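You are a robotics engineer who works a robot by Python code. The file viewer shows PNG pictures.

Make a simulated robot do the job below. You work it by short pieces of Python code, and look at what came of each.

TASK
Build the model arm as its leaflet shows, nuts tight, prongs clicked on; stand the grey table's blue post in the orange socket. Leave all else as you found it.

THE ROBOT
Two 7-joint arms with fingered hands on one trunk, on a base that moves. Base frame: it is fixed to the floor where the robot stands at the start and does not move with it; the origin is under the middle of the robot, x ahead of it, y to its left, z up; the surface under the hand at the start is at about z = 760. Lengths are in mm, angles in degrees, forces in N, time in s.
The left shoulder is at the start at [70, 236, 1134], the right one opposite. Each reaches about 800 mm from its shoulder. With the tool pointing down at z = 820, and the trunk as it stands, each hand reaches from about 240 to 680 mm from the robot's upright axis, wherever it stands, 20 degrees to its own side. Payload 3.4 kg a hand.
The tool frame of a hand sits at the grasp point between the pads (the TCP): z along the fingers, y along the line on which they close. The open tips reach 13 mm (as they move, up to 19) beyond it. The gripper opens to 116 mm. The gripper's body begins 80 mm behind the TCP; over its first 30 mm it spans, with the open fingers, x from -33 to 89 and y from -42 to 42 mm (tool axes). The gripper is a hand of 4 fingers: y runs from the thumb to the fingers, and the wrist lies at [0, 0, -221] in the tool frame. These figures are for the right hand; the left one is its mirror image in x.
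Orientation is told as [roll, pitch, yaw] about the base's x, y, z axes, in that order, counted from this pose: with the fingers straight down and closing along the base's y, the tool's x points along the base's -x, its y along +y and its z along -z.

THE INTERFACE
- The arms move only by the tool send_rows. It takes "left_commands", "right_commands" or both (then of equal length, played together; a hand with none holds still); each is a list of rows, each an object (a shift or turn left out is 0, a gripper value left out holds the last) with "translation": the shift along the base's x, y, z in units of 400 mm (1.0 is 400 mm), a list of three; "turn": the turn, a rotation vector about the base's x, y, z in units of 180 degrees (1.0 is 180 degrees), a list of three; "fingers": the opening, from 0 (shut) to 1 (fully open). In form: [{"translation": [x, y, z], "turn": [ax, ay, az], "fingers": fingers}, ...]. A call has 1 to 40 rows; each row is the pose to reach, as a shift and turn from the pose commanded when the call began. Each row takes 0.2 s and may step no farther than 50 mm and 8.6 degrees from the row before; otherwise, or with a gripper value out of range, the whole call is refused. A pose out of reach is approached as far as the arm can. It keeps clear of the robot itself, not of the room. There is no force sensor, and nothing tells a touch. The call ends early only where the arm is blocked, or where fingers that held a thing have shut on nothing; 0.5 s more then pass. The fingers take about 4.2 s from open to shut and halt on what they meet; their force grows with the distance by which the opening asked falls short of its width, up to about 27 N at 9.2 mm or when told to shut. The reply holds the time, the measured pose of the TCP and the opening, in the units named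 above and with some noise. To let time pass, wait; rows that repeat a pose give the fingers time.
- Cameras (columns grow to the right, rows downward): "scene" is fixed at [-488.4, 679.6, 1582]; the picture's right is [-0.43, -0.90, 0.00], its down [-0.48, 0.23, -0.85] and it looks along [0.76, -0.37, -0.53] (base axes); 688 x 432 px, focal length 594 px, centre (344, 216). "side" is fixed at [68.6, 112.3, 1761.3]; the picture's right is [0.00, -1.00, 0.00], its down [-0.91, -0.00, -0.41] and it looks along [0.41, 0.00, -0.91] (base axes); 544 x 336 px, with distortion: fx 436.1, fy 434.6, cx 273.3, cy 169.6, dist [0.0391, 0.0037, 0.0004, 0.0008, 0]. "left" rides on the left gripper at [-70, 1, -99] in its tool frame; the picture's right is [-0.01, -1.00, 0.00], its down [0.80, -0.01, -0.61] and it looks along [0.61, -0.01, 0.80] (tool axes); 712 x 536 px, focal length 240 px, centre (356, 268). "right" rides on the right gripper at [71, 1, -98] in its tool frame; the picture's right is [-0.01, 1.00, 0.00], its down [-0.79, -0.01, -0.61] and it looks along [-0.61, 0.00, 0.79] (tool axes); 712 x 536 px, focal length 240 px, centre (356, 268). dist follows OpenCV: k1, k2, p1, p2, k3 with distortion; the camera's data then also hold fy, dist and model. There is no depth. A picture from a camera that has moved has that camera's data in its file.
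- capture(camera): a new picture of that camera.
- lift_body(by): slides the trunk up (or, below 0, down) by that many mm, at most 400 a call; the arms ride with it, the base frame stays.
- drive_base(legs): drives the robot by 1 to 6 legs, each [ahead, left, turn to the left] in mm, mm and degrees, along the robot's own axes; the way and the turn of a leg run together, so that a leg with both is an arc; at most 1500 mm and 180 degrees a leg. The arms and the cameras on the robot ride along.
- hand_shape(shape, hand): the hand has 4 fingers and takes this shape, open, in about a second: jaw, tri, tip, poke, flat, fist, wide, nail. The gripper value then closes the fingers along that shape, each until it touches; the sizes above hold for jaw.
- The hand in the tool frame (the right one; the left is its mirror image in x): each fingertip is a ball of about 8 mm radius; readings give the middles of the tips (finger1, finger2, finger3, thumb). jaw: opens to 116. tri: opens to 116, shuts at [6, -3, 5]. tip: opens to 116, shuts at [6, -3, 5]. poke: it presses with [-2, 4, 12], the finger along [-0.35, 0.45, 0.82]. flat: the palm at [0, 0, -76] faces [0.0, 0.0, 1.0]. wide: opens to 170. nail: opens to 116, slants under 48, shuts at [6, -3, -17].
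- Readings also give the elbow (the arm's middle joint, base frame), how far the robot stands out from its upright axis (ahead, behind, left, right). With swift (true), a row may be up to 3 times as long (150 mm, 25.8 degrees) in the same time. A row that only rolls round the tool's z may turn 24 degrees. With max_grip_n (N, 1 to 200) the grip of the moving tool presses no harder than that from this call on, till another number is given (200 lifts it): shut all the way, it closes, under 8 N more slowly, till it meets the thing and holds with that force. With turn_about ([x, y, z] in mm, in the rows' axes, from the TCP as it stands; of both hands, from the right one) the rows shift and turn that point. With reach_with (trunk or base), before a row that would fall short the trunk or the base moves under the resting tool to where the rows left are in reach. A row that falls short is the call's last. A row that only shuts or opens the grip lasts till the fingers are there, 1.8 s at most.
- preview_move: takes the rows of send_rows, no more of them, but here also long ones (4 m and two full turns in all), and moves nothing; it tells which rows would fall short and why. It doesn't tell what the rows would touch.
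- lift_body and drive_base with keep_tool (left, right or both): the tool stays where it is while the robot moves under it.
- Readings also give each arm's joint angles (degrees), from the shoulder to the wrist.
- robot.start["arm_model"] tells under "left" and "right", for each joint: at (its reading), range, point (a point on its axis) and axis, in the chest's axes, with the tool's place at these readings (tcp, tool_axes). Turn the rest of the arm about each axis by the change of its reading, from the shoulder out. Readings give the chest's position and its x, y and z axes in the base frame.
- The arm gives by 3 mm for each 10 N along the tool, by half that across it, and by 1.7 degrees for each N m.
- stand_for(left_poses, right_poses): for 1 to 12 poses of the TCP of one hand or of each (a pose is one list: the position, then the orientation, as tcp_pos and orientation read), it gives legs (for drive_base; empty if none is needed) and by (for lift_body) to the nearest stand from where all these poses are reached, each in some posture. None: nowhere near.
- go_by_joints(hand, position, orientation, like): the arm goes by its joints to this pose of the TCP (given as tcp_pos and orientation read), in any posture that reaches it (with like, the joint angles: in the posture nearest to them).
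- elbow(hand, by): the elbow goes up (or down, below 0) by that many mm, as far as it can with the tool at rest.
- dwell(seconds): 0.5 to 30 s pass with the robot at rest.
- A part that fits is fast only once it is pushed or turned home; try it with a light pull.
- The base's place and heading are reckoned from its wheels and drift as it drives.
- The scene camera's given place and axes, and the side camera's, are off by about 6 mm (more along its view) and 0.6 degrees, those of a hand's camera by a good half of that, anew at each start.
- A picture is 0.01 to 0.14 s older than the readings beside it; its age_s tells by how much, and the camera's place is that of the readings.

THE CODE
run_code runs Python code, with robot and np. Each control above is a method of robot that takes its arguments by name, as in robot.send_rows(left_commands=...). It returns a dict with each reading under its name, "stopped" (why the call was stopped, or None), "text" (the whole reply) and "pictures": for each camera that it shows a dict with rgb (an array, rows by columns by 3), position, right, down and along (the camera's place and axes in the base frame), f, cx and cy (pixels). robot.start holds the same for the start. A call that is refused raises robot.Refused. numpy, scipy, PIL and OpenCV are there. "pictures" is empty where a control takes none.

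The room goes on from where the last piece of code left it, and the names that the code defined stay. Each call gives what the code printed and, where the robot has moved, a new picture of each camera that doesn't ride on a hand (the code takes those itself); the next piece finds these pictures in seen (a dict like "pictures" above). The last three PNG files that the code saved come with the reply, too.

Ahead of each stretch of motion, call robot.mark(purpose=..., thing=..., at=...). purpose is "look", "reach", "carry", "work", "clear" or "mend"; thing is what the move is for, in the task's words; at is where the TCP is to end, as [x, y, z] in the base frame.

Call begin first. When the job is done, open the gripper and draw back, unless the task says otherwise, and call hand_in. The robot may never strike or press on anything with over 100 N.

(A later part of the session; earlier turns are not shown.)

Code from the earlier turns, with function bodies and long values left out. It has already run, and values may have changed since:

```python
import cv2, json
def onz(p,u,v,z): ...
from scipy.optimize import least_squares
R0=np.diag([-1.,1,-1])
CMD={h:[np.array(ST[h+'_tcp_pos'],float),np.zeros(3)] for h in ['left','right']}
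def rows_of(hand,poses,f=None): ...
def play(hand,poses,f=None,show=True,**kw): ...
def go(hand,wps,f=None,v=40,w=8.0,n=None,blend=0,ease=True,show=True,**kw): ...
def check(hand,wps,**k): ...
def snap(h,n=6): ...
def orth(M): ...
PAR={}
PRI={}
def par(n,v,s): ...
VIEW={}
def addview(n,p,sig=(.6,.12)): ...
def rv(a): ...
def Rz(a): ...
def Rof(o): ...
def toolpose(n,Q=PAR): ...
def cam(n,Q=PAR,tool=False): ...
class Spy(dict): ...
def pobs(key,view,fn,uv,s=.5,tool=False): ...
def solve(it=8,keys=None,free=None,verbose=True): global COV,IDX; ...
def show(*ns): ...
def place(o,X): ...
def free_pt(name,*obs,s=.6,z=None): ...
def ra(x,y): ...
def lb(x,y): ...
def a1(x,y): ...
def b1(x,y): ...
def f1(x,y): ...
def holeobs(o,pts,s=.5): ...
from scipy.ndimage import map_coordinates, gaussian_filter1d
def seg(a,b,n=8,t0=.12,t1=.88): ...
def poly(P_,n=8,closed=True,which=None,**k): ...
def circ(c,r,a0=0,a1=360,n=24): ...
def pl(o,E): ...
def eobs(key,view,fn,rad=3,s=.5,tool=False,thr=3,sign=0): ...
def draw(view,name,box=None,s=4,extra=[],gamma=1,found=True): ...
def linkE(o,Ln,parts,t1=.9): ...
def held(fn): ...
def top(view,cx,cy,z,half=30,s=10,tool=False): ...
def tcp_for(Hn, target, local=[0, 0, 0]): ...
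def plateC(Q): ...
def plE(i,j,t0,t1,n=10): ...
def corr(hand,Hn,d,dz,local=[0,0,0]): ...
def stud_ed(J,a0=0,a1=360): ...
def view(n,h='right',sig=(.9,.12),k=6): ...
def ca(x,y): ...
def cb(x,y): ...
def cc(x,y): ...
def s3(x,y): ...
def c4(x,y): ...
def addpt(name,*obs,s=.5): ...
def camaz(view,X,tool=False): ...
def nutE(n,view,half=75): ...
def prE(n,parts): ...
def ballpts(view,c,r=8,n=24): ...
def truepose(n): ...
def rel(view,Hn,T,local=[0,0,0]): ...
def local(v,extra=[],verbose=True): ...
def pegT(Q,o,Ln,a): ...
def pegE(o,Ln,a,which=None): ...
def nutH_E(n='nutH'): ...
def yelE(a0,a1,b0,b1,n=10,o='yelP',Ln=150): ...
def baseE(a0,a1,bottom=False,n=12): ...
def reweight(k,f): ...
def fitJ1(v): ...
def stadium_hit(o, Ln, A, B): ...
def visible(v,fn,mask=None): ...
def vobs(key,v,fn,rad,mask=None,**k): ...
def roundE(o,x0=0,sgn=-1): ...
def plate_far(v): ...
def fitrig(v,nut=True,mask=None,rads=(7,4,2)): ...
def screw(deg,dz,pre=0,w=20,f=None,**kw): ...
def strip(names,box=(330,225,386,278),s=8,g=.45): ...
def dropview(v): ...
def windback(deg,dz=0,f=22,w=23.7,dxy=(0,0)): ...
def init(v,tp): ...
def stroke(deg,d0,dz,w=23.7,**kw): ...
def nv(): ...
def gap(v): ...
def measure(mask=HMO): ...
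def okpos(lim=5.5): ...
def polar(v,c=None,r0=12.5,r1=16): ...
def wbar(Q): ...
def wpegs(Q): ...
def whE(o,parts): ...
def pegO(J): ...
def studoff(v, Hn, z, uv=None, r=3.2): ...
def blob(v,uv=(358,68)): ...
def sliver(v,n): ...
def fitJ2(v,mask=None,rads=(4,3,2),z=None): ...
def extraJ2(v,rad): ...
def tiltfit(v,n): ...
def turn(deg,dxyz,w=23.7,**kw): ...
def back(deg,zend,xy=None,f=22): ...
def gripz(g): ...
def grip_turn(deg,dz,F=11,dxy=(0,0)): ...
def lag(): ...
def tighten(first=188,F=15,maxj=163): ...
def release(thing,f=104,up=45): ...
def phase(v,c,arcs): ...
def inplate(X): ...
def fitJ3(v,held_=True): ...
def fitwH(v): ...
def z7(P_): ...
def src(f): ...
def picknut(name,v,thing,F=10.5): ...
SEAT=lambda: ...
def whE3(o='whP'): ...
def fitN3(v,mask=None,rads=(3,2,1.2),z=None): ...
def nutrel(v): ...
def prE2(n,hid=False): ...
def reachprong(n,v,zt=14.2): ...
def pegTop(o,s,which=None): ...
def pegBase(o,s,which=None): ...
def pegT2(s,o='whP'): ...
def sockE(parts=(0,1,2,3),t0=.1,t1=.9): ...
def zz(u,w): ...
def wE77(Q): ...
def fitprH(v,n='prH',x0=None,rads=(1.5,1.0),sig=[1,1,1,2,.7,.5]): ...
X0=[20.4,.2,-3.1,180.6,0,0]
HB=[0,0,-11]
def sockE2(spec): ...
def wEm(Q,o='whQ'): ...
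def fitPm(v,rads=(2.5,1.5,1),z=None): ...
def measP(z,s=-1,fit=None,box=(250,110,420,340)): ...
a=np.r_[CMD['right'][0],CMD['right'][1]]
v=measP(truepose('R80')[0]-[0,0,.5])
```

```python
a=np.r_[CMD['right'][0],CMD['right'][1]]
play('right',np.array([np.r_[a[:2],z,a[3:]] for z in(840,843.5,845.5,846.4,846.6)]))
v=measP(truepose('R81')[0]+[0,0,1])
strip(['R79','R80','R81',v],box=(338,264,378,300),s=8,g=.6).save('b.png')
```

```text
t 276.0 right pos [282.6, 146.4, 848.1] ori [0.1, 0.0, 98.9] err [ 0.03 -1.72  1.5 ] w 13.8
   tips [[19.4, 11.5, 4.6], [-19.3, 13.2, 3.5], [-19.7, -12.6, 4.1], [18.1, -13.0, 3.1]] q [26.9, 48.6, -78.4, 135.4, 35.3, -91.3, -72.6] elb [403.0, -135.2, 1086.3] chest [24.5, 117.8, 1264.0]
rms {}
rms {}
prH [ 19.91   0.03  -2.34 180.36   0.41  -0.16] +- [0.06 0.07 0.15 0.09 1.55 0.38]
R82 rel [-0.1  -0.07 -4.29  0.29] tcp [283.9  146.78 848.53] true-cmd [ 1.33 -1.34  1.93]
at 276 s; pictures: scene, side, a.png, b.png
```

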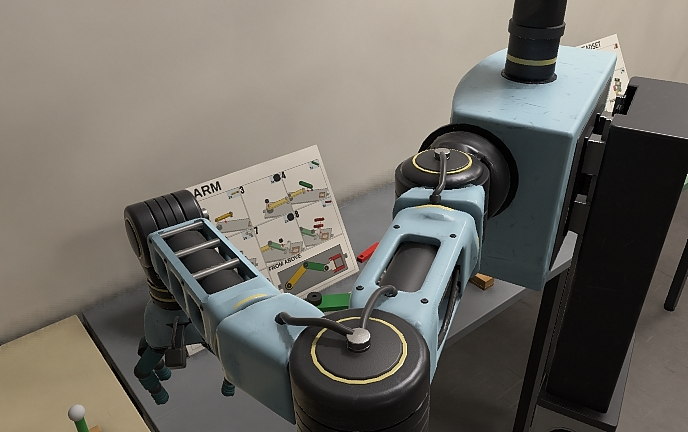

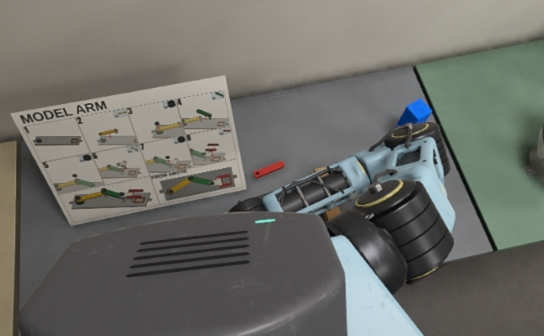

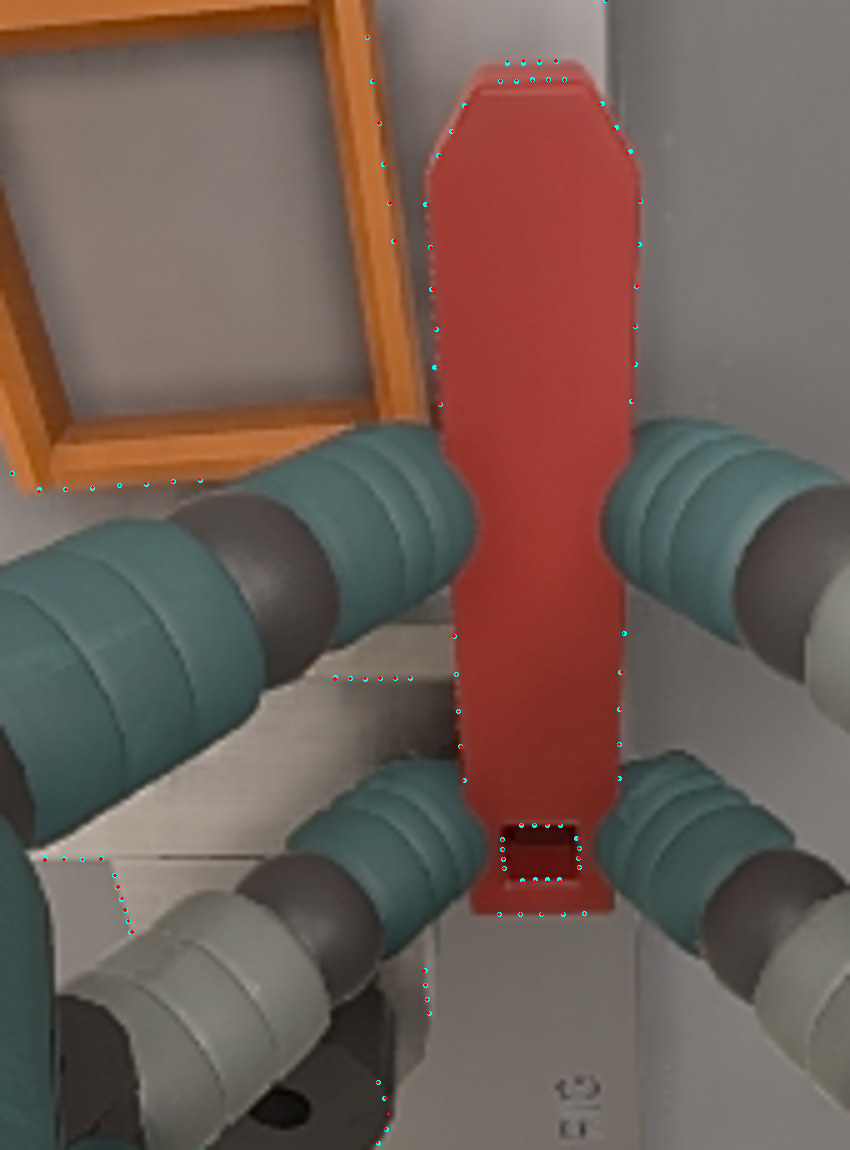

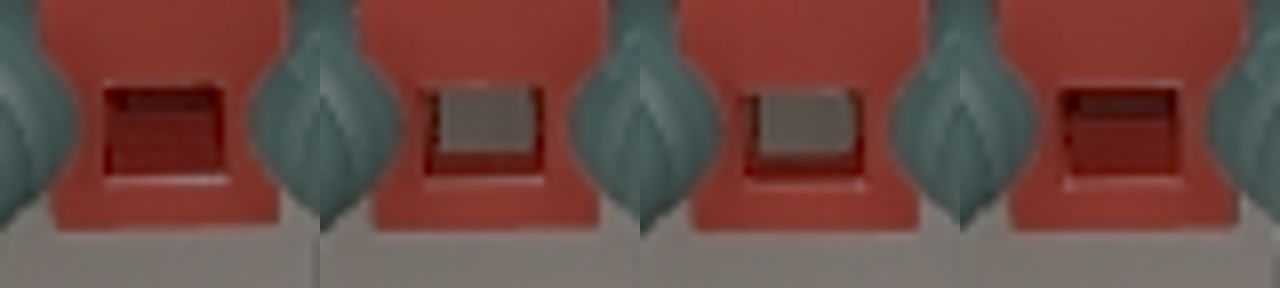

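```python
def shift(v0,v1,box):
    A=cv2.cvtColor(VIEW[v0]['rgb'],cv2.COLOR_RGB2GRAY).astype(np.float32);B=cv2.cvtColor(VIEW[v1]['rgb'],cv2.COLOR_RGB2GRAY).astype(np.float32)
    ys,xs=np.mgrid[box[1]:box[3],box[0]:box[2]];t=A[ys,xs]
    f=lambda p:(map_coordinates(B,[ys+p[1],xs+p[0]],order=3)*p[2]+p[3]-t).ravel()
    return least_squares(f,[0,0,1,0],diff_step=None,x_scale=[1,1,.1,10],jac=lambda p:np.array([(f(p+e*.02)-f(p-e*.02))/.04 for e in np.eye(4)]).T).x[:2]
bx={'far inner':(304,272,340,300),'far outer':(376,272,412,300),'near inner':(290,205,335,235),'near outer':(378,205,420,235),'prong back':(348,283,370,296),'prong tip':(338,119,374,140)}
for v1 in('R79','R80','R81','R82'): print(v1,{k:shift('R78',v1,b).round(2).tolist() for k,b in bx.items()})
c=cam('R77')
draw('R77','a.png',(0,0,150,165),7,gamma=.7,extra=[(prE('pr1','lrLRbh')(PAR)[:,0],False)])
strip(['R79','R81'],box=(296,240,380,310),s=8,g=.6).save('b.png')
draw('R72','c.png',(640,60,712,170),9,gamma=.7)
```

```text
R79 {'far inner': [-0.1, 0.04], 'far outer': [0.02, 0.02], 'near inner': [0.09, 0.46], 'near outer': [-0.09, 0.0], 'prong back': [0.15, 0.04], 'prong tip': [-0.28, -0.09]}
R80 {'far inner': [0.1, 0.3], 'far outer': [-0.27, 0.12], 'near inner': [0.13, 0.13], 'near outer': [-0.47, 0.23], 'prong back': [-0.2, 0.24], 'prong tip': [0.56, -0.41]}
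R81 {'far inner': [-0.32, 0.61], 'far outer': [-0.32, 0.15], 'near inner': [0.15, 0.18], 'near outer': [-0.49, 0.25], 'prong back': [0.03, 0.71], 'prong tip': [0.66, -0.35]}
R82 {'far inner': [-0.44, 0.37], 'far outer': [-0.47, 0.14], 'near inner': [0.49, 0.62], 'near outer': [-0.27, 0.19], 'prong back': [-0.48, 0.28], 'prong tip': [0.12, 0.03]}
at 276 s; pictures: a.png, b.png, c.png
```

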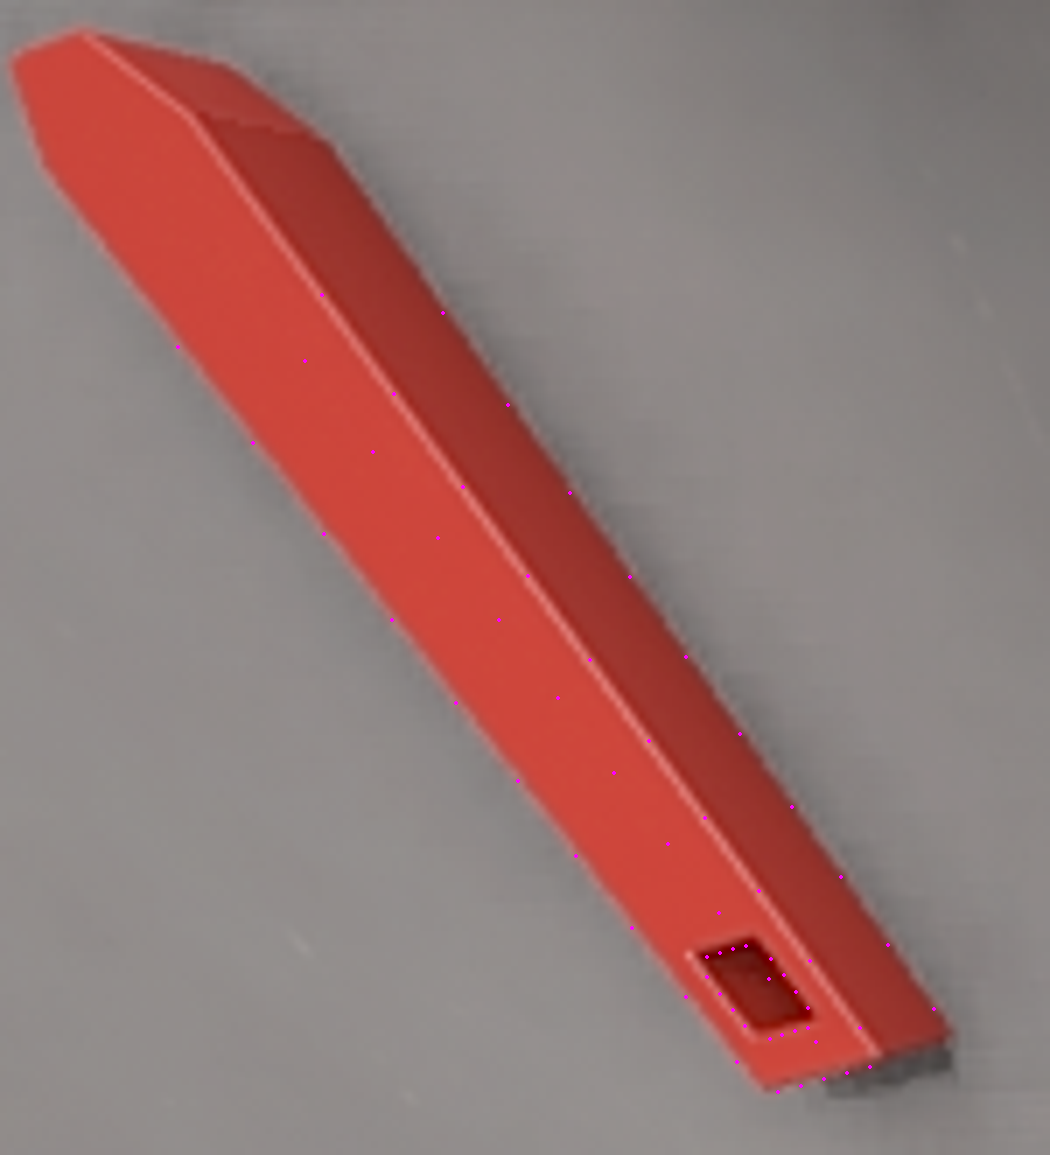

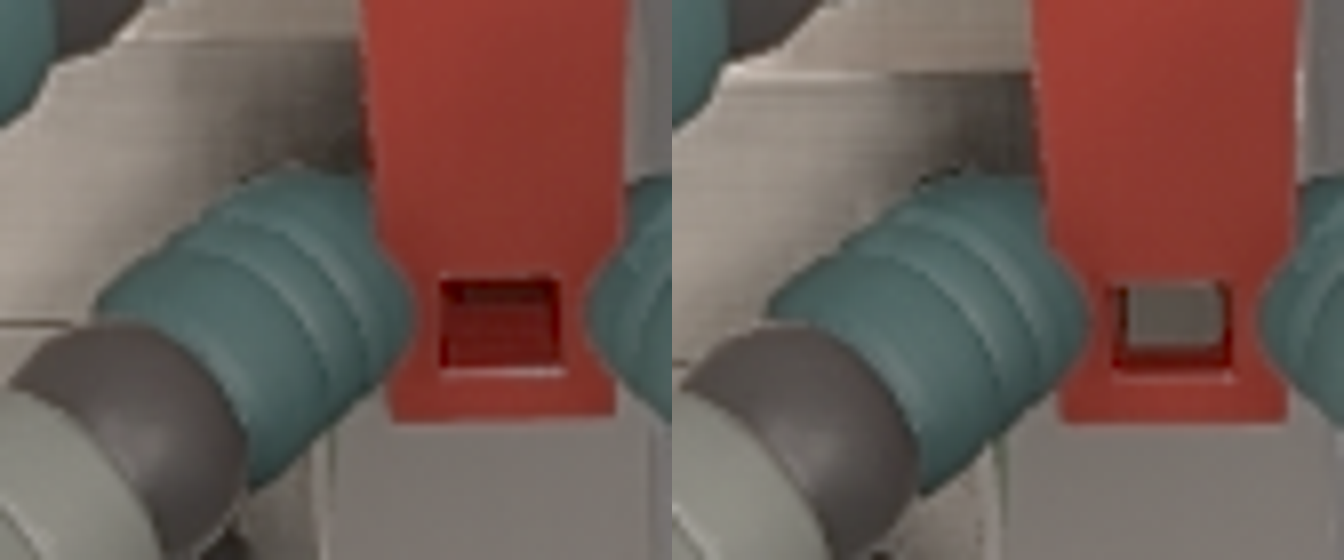

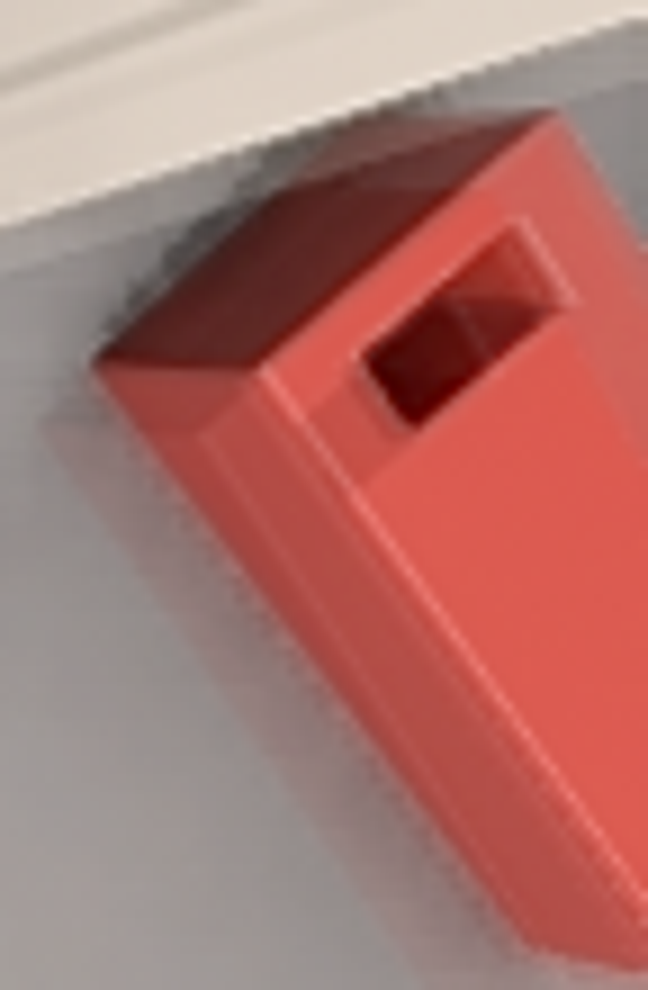

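```python
a=np.r_[CMD['right'][0],CMD['right'][1]]
robot.mark(purpose='work',thing='red prong',at=[a[0],a[1],836])
sh=Rz(a[5])@np.array([0,.33,0])
def P_(z,k=1): return np.r_[a[:2]+sh[:2]*k,z,-2.2*k,0,a[5]]
play('right',np.array([P_(851,.3),P_(855,.9),P_(855,1),P_(853),P_(850),P_(846.5),P_(843.5),P_(841),P_(838.5),P_(836.5),P_(835.7),P_(835.5)]))
v=measP(truepose('R81')[0]+sh-[0,0,.4])
strip(['R80','R81','R82',v],box=(338,264,378,300),s=8,g=.6).save('b.png')
print(v,{k:shift('R78',v,b).round(2).tolist() for k,b in bx.items()},PAR['v_'+v])
```

```text
t 278.7 right pos [282.0, 145.2, 845.0] ori [-2.2, 0.0, 98.8] err [-0.25 -2.87  9.5 ] w 13.9
   tips [[19.4, 11.5, 4.6], [-19.1, 12.5, 3.8], [-19.7, -12.6, 4.1], [18.1, -13.0, 3.1]] q [26.5, 47.7, -80.1, 135.2, 31.4, -92.0, -71.4] elb [400.5, -131.8, 1083.2] chest [25.1, 116.4, 1263.3]
rms {}
rms {}
prH [ 19.87  -0.29  -1.74 180.24  -0.43   0.6 ] +- [0.06 0.08 0.14 0.09 1.58 0.38]
R83 rel [-0.33 -0.09 -1.05  0.53] tcp [283.42 146.59 844.67] true-cmd [ 1.18 -1.48  9.17]
R83 {'far inner': [-0.53, 0.39], 'far outer': [-0.66, 0.29], 'near inner': [0.1, 0.24], 'near outer': [-0.55, 0.31], 'prong back': [-1.34, 1.16], 'prong tip': [0.2, -0.23]} [282.25 145.41 843.99  -2.35   0.03  98.77]
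at 279 s; pictures: scene, side, a.png, b.png
```

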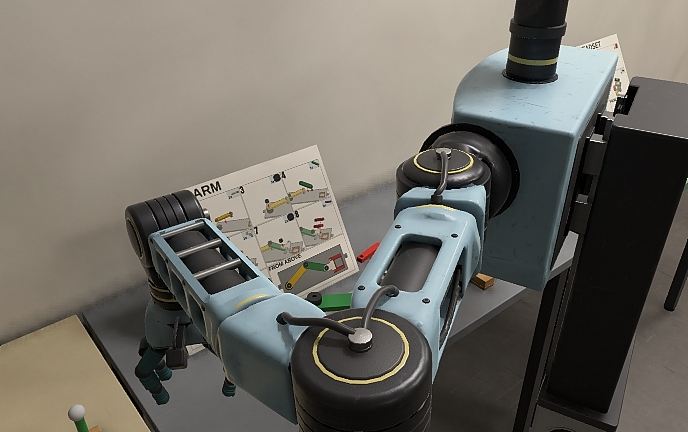

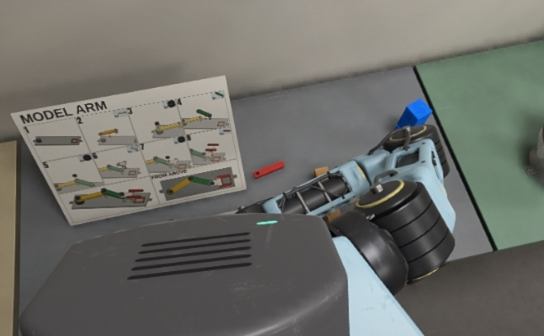

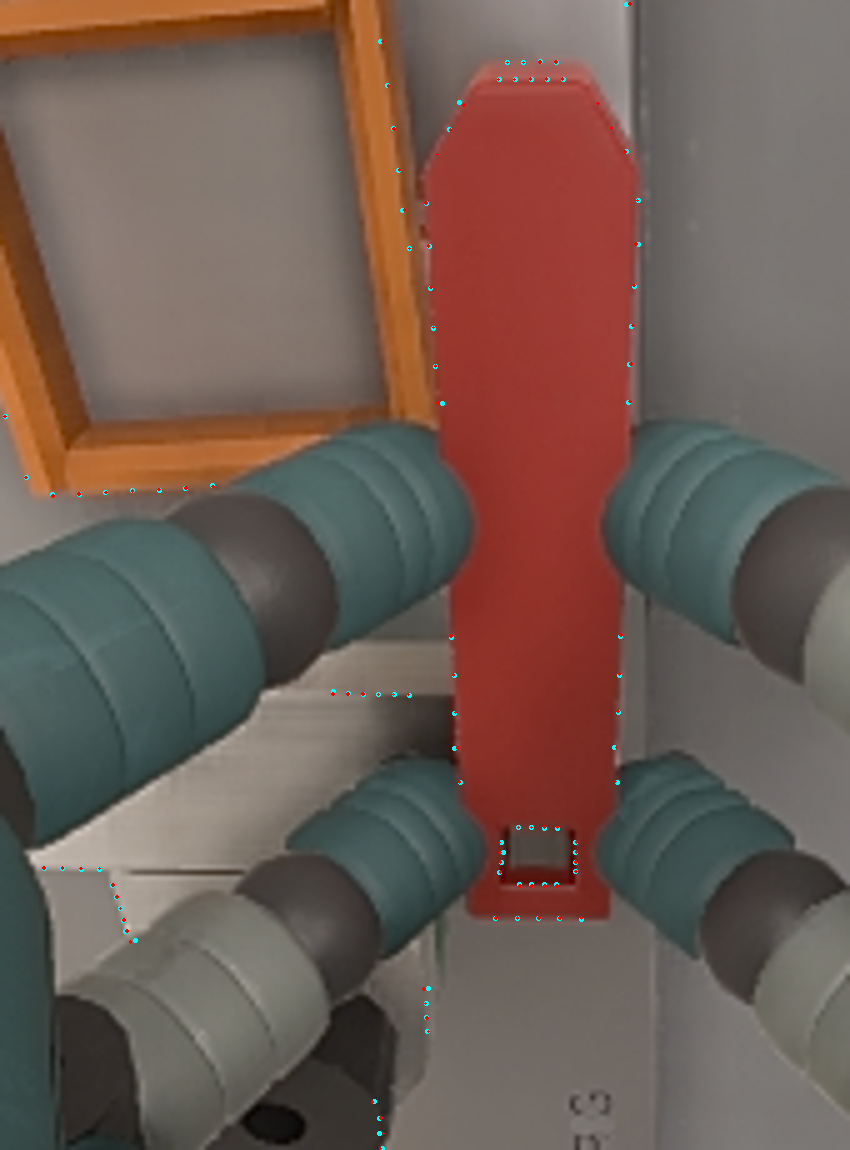

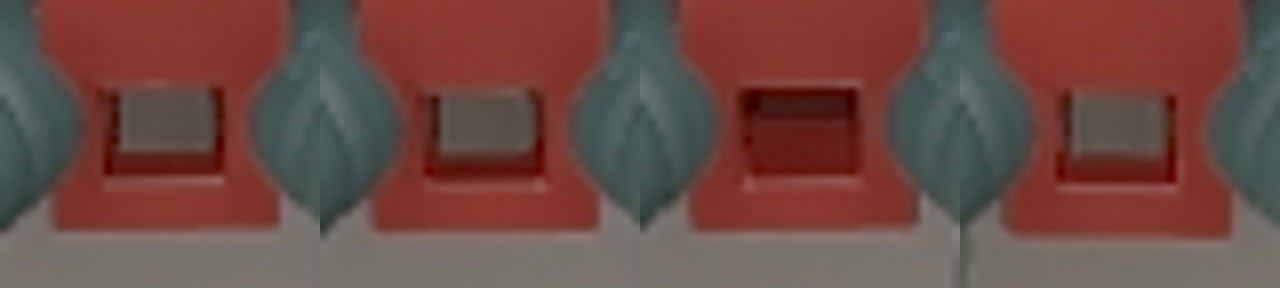

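```python
play('right',np.array([P_(839),P_(842),P_(843.8),P_(844.5),P_(844.7)]))
v=measP(truepose('R83')[0]+[0,0,1])
strip(['R81','R82','R83',v],box=(338,264,378,300),s=8,g=.6).save('b.png')
print(v,{k:shift('R78',v,b).round(2).tolist() for k,b in bx.items()},PAR['v_'+v])
```

```text
t 279.8 right pos [282.5, 143.7, 844.6] ori [-2.0, 0.2, 98.9] err [ 0.25 -4.37 -0.1 ] w 13.8
   tips [[19.4, 11.5, 4.6], [-19.1, 12.5, 3.8], [-19.7, -12.6, 4.1], [18.1, -13.0, 3.1]] q [26.6, 47.6, -79.9, 135.4, 32.0, -92.4, -71.4] elb [398.0, -133.7, 1081.4] chest [25.5, 118.3, 1263.3]
rms {}
rms {}
prH [ 19.86  -0.33  -2.18 180.2   -0.69  -0.09] +- [0.07 0.07 0.15 0.1  1.57 0.38]
R84 rel [-0.21  0.2  -1.14  0.52] tcp [283.33 146.47 845.25] true-cmd [ 1.09 -1.6   0.55]
R84 {'far inner': [-0.73, 0.11], 'far outer': [-0.75, 0.34], 'near inner': [-0.01, 0.14], 'near outer': [-0.57, 0.31], 'prong back': [-0.98, 0.63], 'prong tip': [-0.25, -0.48]} [282.16 145.29 844.56  -2.13   0.14  98.82]
at 280 s; pictures: scene, side, a.png, b.png
```

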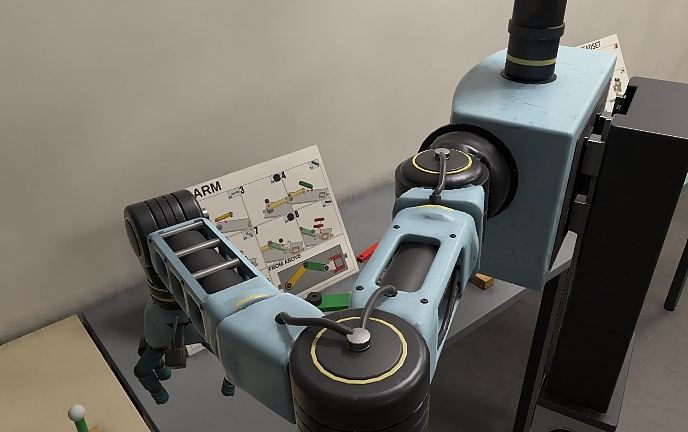

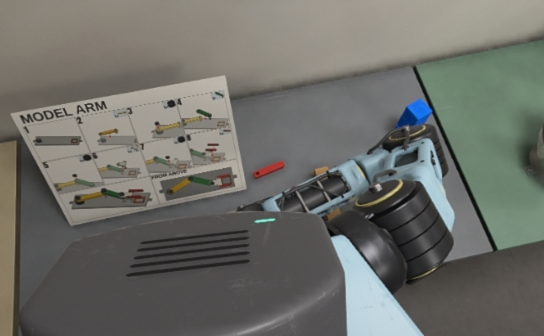

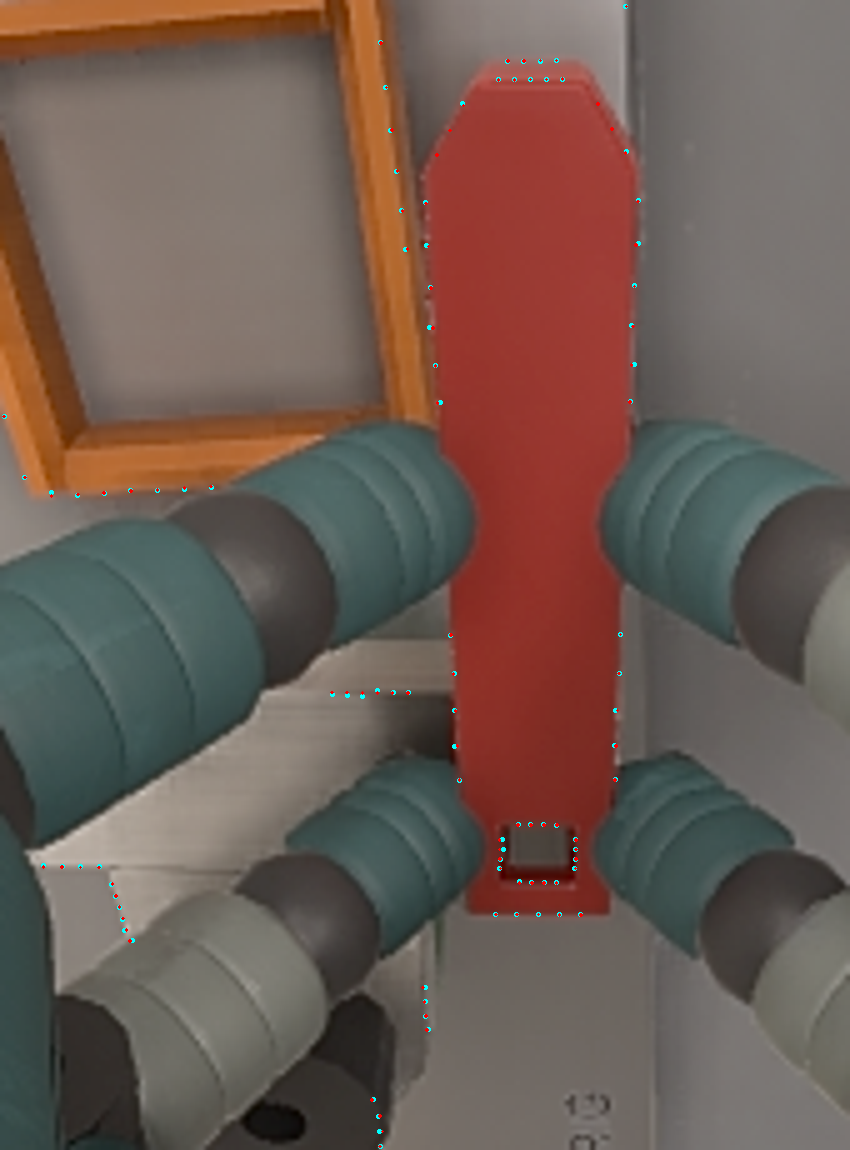

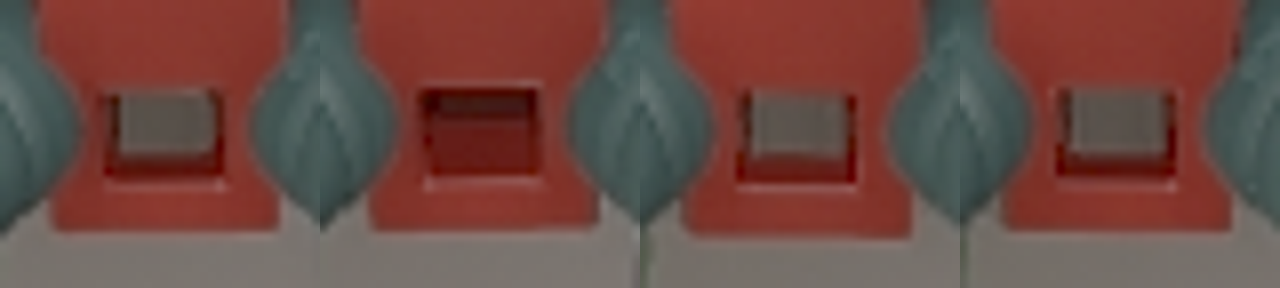

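```python
J2c=np.array([353,337.1,0.])
def about(p,c_,deg):
    q=np.array(p,float);q[:3]=c_+Rz(deg)@(q[:3]-c_);q[-1 if len(q)==6 else 3]+=deg;return q
A0=P_(842.8);W0=PAR['whQ'].copy();T0=truepose('R84')[0]
robot.mark(purpose='work',thing='model arm',at=about(A0,J2c,3)[:3].tolist())
play('right',np.array([about(A0,J2c,d_) for d_ in(.1,.5,.85,.97,1)]))
def measW(deg,rw=2.5):
    v=nv();init(v,about(np.r_[T0,0],J2c,deg)[:3]);PRI['v_'+v][1][:]=[3,3,2,.15,.15,.4]
    for rad in(5,2.5,1.2):
        eobs('p01',v,plE(0,1,.05,.95,14),rad,s=.9);eobs('p20',v,plE(2,0,.8,.99,8),rad,s=.9);eobs('p31',v,plE(3,1,.95,.995,4),rad,s=.9)
        if rad<4: eobs('so',v,sockE2([(0,.55,.95),(1,.05,.95),(2,.05,.95),(3,.05,.3)]),rad,s=.6)
        local(v,verbose=rad<2)
    fitprH(v,x0=PAR['prH'],rads=(3.5,2,1),sig=[1,2,2.5,2,2,3])
    tp,Rt,yw=truepose(v);X=tp+Rt@R0@place(PAR['prH'],[0,0,-6])[0];yw=yw+PAR['prH'][3]-360
    w0=np.r_[(X-Rz(yw)@[44.05,-35.05,0])[:2],W0[2],yw];par('whQ',w0,[1,1,.1,1])
    for rad in(rw,1.2): eobs('w',v,wEm,rad,s=.35,thr=2);solve(keys=[(v,'w')],free=['whQ'],verbose=rad<2)
    print(v,'true-cmd',tp-CMD['right'][0],'white',PAR['whQ'],'from prong',w0,'planned',about(W0,J2c,deg))
    print('socket in white',(PAR['sock'][:3]-PAR['whQ'][:3])@Rz(PAR['whQ'][3]))
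    draw(v,'a.png',(200,70,480,340),4,gamma=.7);return v
v=measW(1)
```

```text
t 280.9 right pos [282.8, 144.6, 844.4] ori [-2.0, 0.2, 99.7] err [-2.76 -2.27  1.6 ] w 13.8
   tips [[19.4, 11.5, 4.6], [-19.1, 12.5, 3.8], [-19.7, -12.6, 4.1], [18.1, -13.0, 3.1]] q [26.8, 48.2, -80.0, 135.3, 32.2, -91.8, -72.5] elb [399.4, -134.1, 1084.6] chest [23.4, 118.0, 1263.7]
rms {}
rms {}
prH [ 20.07  -0.32  -2.25 179.8   -1.62   0.39] +- [0.06 0.08 0.15 0.09 1.57 0.39]
rms {}
R85 true-cmd [-1.59 -0.6   2.52] white [308.21 215.6  830.92 -80.  ] from prong [308.39 215.36 830.89 -80.55] planned [310.32 214.78 830.89 -79.58]
socket in white [ 90.13  10.44 -47.84]
at 281 s; pictures: scene, side, a.png
```

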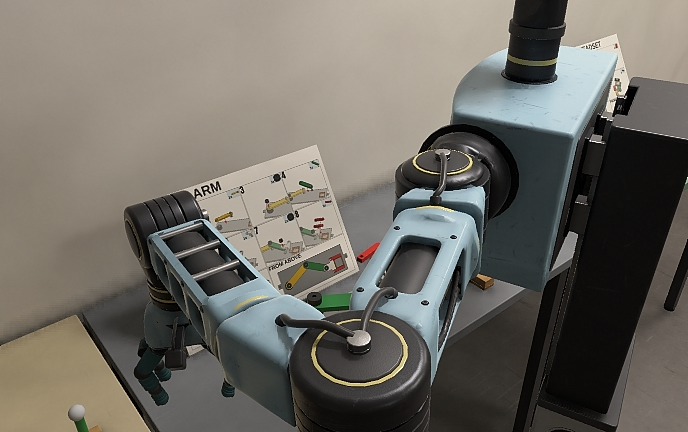

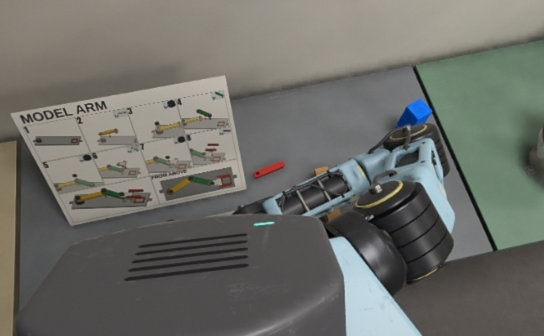

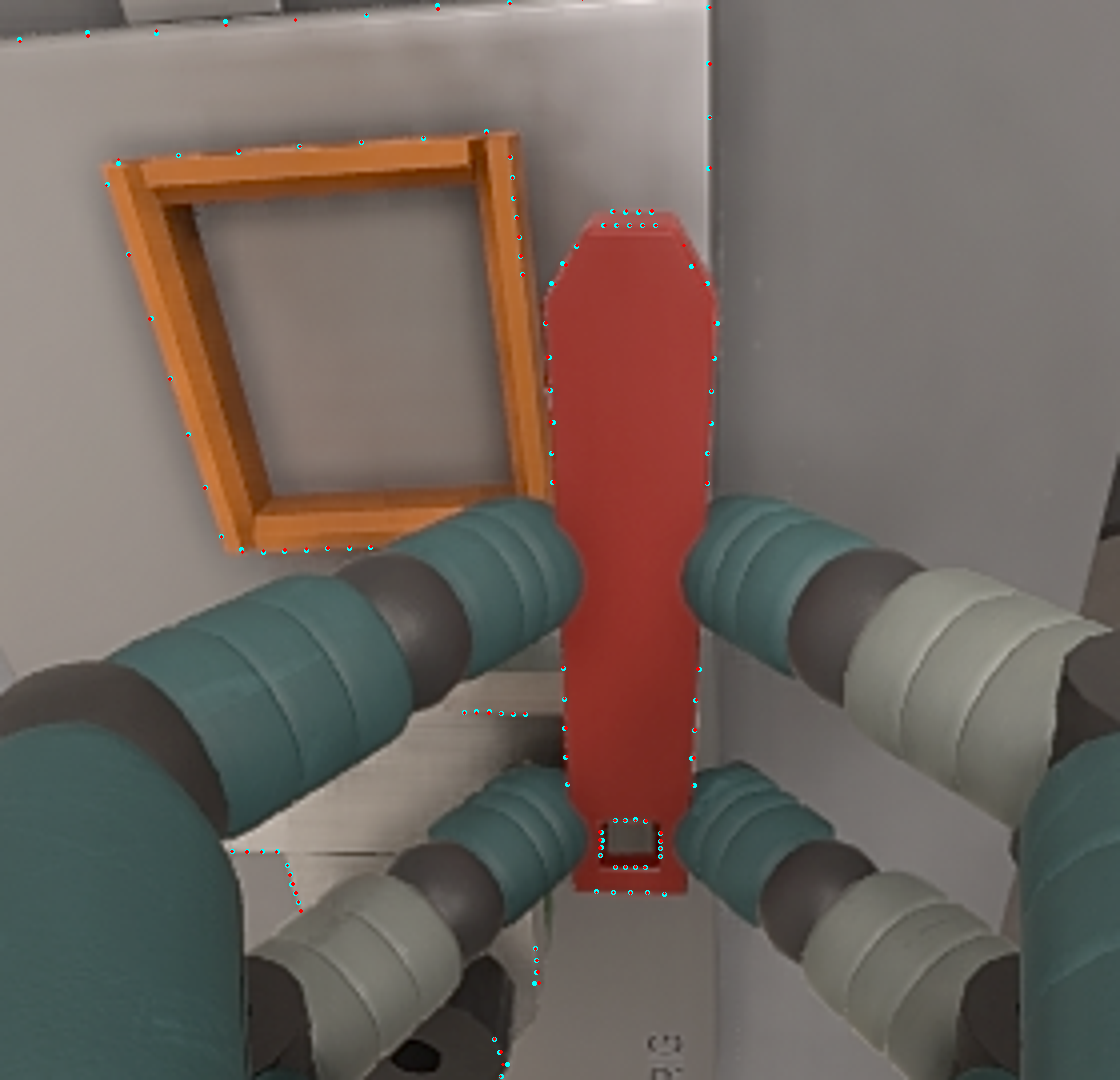

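```python
for v_ in('R70','R71'):
    par('g'+v_,PAR['grnS'],[1,1,.3,3]);PRI['v_'+v_][1][:]=[2,2,2,.2,.2,.5]
    init(v_,[310.5,214.5,847])
    for rad in(6,3,1.5):
        vobs('p31',v_,plE(3,1,.35,.95,24),rad,s=.8);vobs('p20',v_,plE(2,0,.6,.98,16),rad,s=.8);vobs('p01',v_,plE(0,1,.03,.3,5),rad,s=.8)
        local(v_,verbose=rad<2)
    for rad in(8,4,1.5):
        eobs('g',v_,yelE(.42,.75,.42,.75,10,'g'+v_,130),rad);solve(keys=[(v_,'g')],free=['g'+v_],verbose=rad<2)
    print(v_,truepose(v_)[0],truepose(v_)[2],PAR['g'+v_],place(PAR['g'+v_],[130,0,0]))
print(PAR['grnS'],place(PAR['grnS'],[130,0,0]))
draw('R71','a.png',None,1.5,gamma=.7)
draw('R73','b.png',(0,240,180,500),4,gamma=.6)
draw('R58','c.png',(300,290,410,410),8,gamma=.6)
c=cam('R78')
for uv in [(228,227),(528,203),(570,523),(307,541)]:
    X=onz(c,200+uv[0]/4.5,70+uv[1]/4.5,769.2);print((X-PAR['sock'][:3])@Rz(PAR['sock'][3]))
```

```text
rms {}
rms {}
R70 [309.31 216.2  846.72] -115.1171188874977 [ 352.94  337.15  819.64 -109.53] [[309.48 214.62 819.64]]
rms {}
rms {}
R71 [308.89 216.52 847.18] -126.26269388318313 [ 352.78  337.2   819.56 -110.08] [[308.16 215.1  819.56]]
[ 352.97  337.14  819.11 -108.7 ] [[311.29 214.   819.11]]
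[ 22.11  22.25 -13.88]
[ 22.01 -22.09 -13.88]
[-24.22 -21.6  -13.88]
[-24.12  24.02 -13.88]
at 281 s; pictures: a.png, b.png, c.png
```

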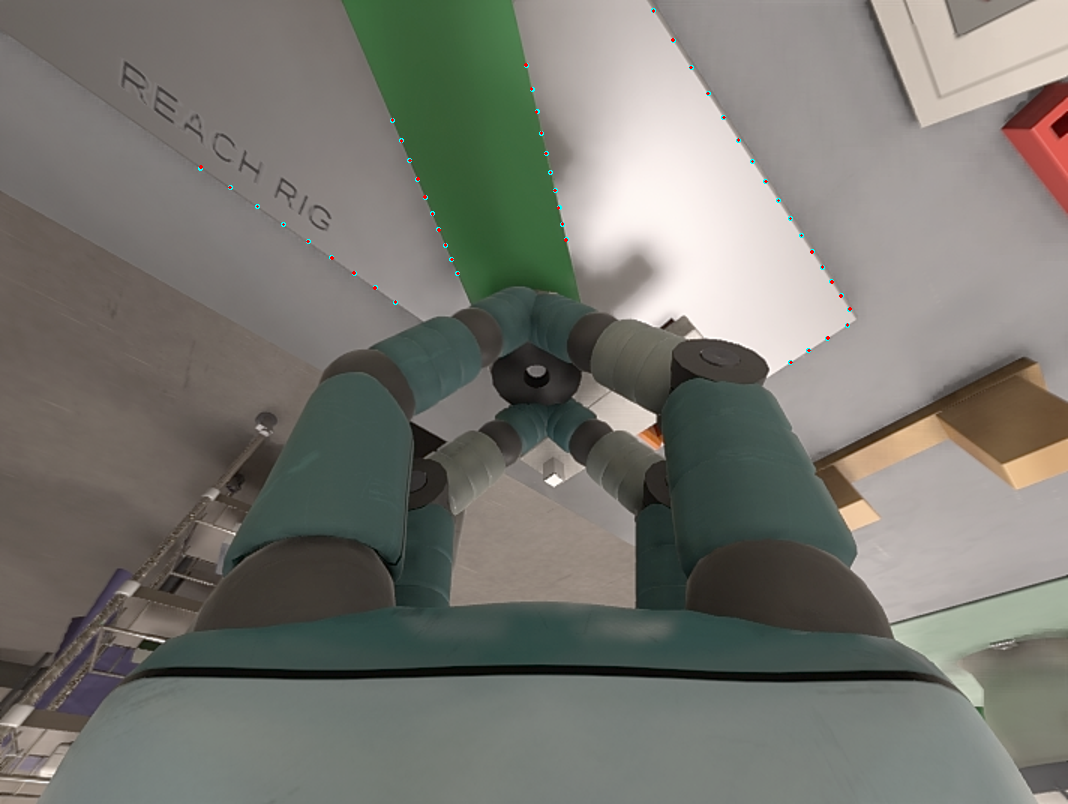

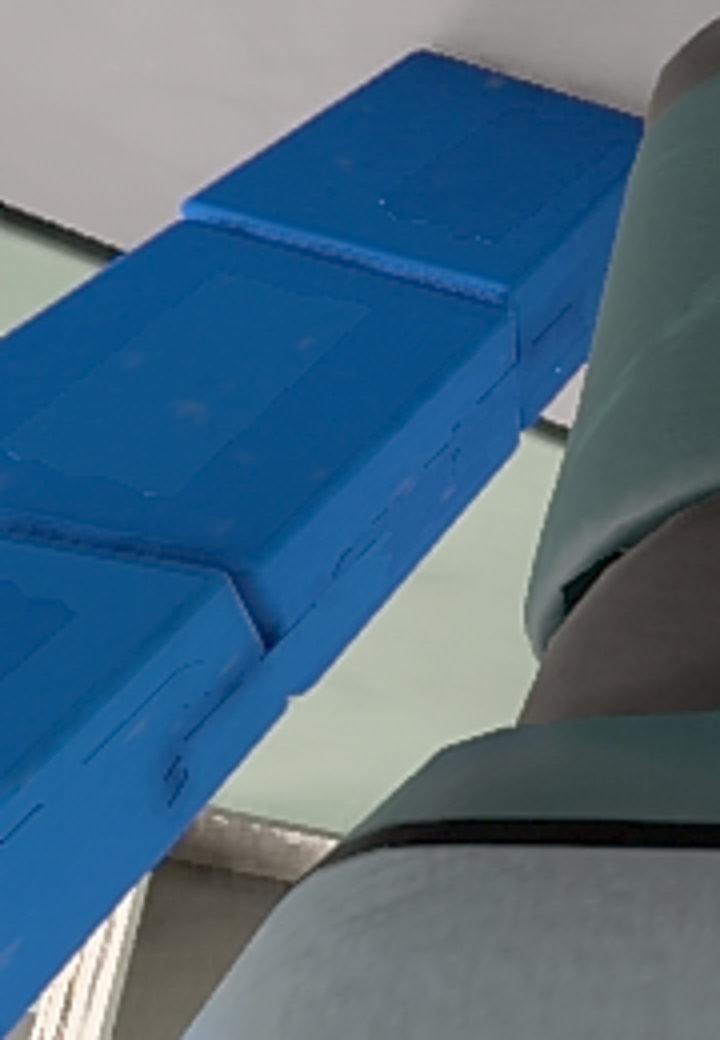

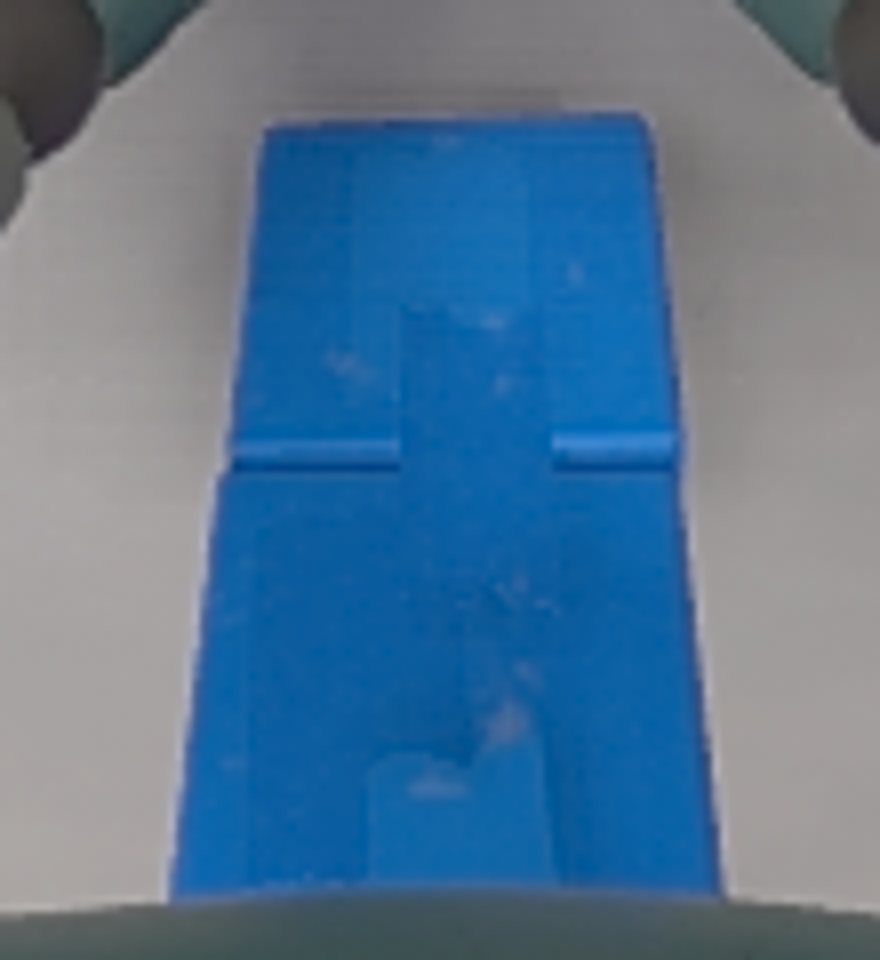

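```python
A0[2]=843.5
play('right',np.array([about(A0,J2c,d_) for d_ in(1.3,1.6,1.8,1.88,1.9)]))
v=measW(.7)
print(v,{k:shift('R84',v,b).round(2).tolist() for k,b in bx.items()},PAR['v_'+v])
```

```text
t 282.0 right pos [284.1, 144.6, 844.6] ori [-1.7, 0.2, 100.4] err [-4.45 -1.23  1.1 ] w 13.8
   tips [[19.8, 12.5, 2.9], [-19.1, 12.5, 3.8], [-19.7, -12.6, 4.1], [18.1, -13.0, 3.1]] q [27.1, 48.7, -79.7, 135.2, 33.0, -91.1, -73.5] elb [402.4, -140.4, 1089.2] chest [22.9, 118.3, 1263.7]
rms {}
rms {}
prH [ 20.18  -0.19  -2.3  179.69  -2.66  -0.13] +- [0.06 0.07 0.15 0.09 1.53 0.38]
rms {}
R86 true-cmd [-2.59  0.42  1.91] white [309.56 215.75 830.92 -79.55] from prong [309.46 215.55 830.89 -80.04] planned [309.68 215.01 830.89 -79.88]
socket in white [ 90.11   8.38 -47.84]
R86 {'far inner': [-0.15, 0.07], 'far outer': [0.1, -0.03], 'near inner': [0.89, 0.2], 'near outer': [1.04, -0.1], 'prong back': [-0.1, 0.28], 'prong tip': [1.74, -0.49]} [284.79 145.07 844.73  -1.86   0.12 100.4 ]
at 282 s; pictures: scene, side, a.png
```

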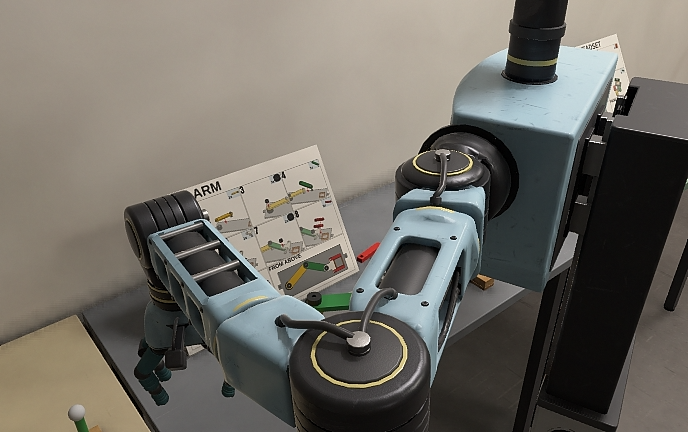

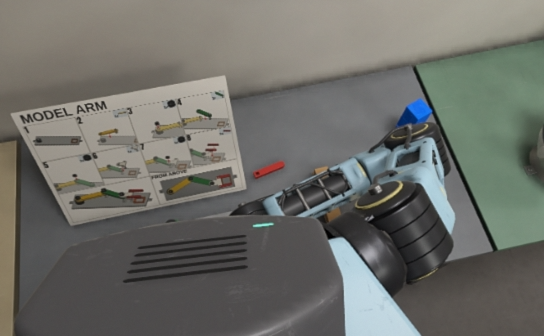

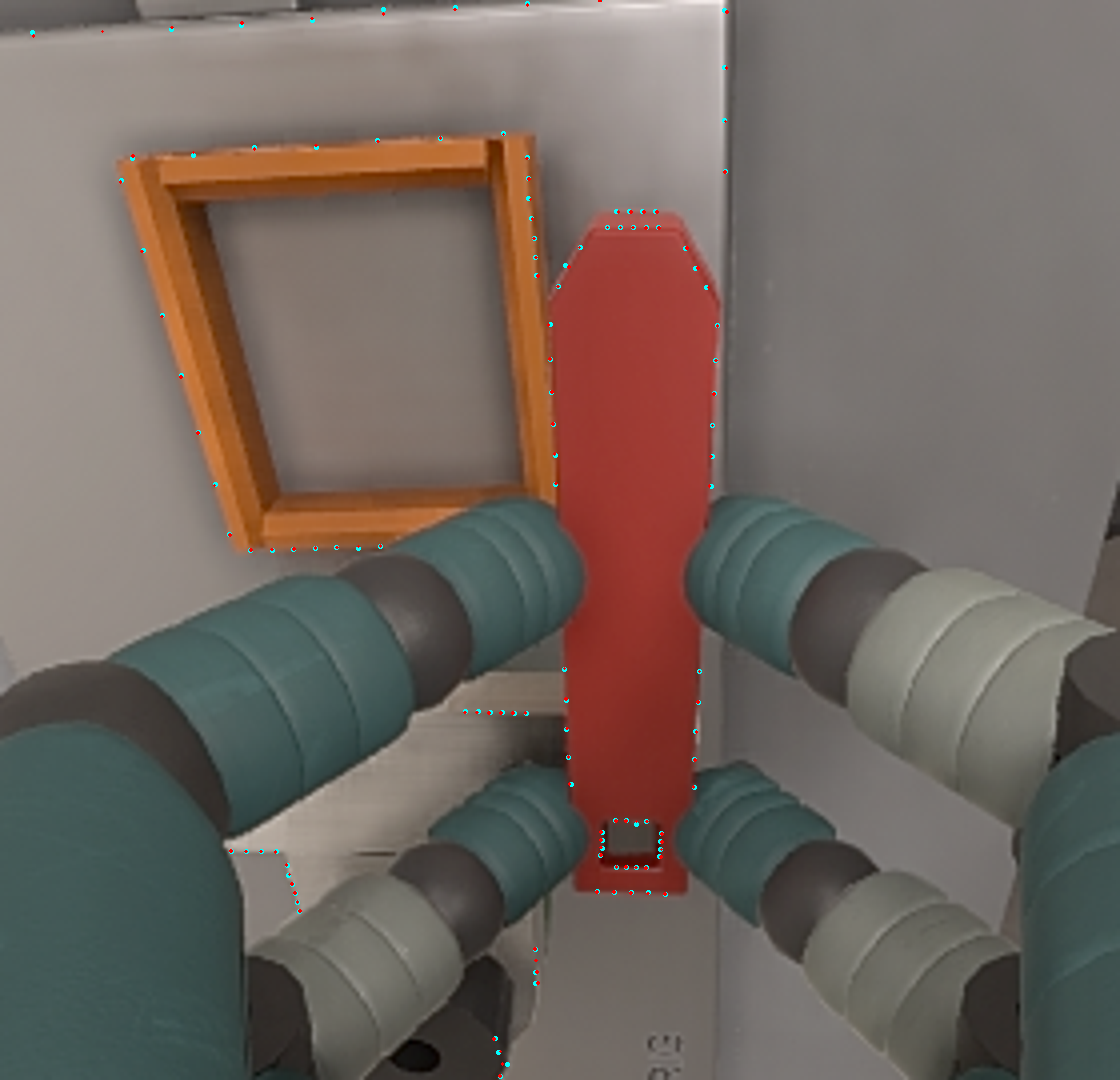

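```python
J1c=np.array([262.6,456.2,0.])
a=np.r_[CMD['right'][0],CMD['right'][1]]
b=about(a,J1c,1.0);b[5]=a[5]+.5
play('right',np.array([a+(b-a)*k for k in(.2,.5,.8,.95,1)]))
T0=about(np.r_[truepose('R86')[0],0],J1c,.9)[:3]
v=measW(0)
print(v,{k:shift('R84',v,b_).round(2).tolist() for k,b_ in bx.items()},PAR['v_'+v])
print(rel(v,'prH',pegT2(-1,'whQ'),HB))
```

```text
t 283.4 right pos [287.0, 144.1, 845.3] ori [-1.7, 0.1, 101.2] err [-6.96 -2.23  1.8 ] w 13.7
   tips [[19.8, 12.5, 2.9], [-18.3, 13.3, 4.6], [-19.7, -12.6, 4.1], [18.7, -11.4, 2.9]] q [27.4, 49.3, -79.6, 135.2, 33.4, -90.4, -74.7] elb [403.1, -138.4, 1091.6] chest [22.1, 120.1, 1262.8]
rms {}
rms {}
prH [ 20.18  -0.18  -2.34 179.08  -2.1   -0.07] +- [0.07 0.07 0.15 0.09 1.56 0.38]
rms {}
R87 true-cmd [-5.31  0.02  2.26] white [311.51 216.38 830.93 -79.56] from prong [311.7  215.74 830.89 -79.81] planned [308.19 215.55 830.89 -80.58]
socket in white [ 90.38   6.36 -47.86]
R87 {'far inner': [0.24, 0.08], 'far outer': [0.31, -0.05], 'near inner': [1.66, 0.33], 'near outer': [1.82, -0.18], 'prong back': [-0.05, 0.28], 'prong tip': [2.55, -1.38]} [287.48 145.17 845.08  -1.88   0.   101.24]
[ 0.04  0.53 -1.48  0.25]
at 283 s; pictures: scene, side, a.png
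```

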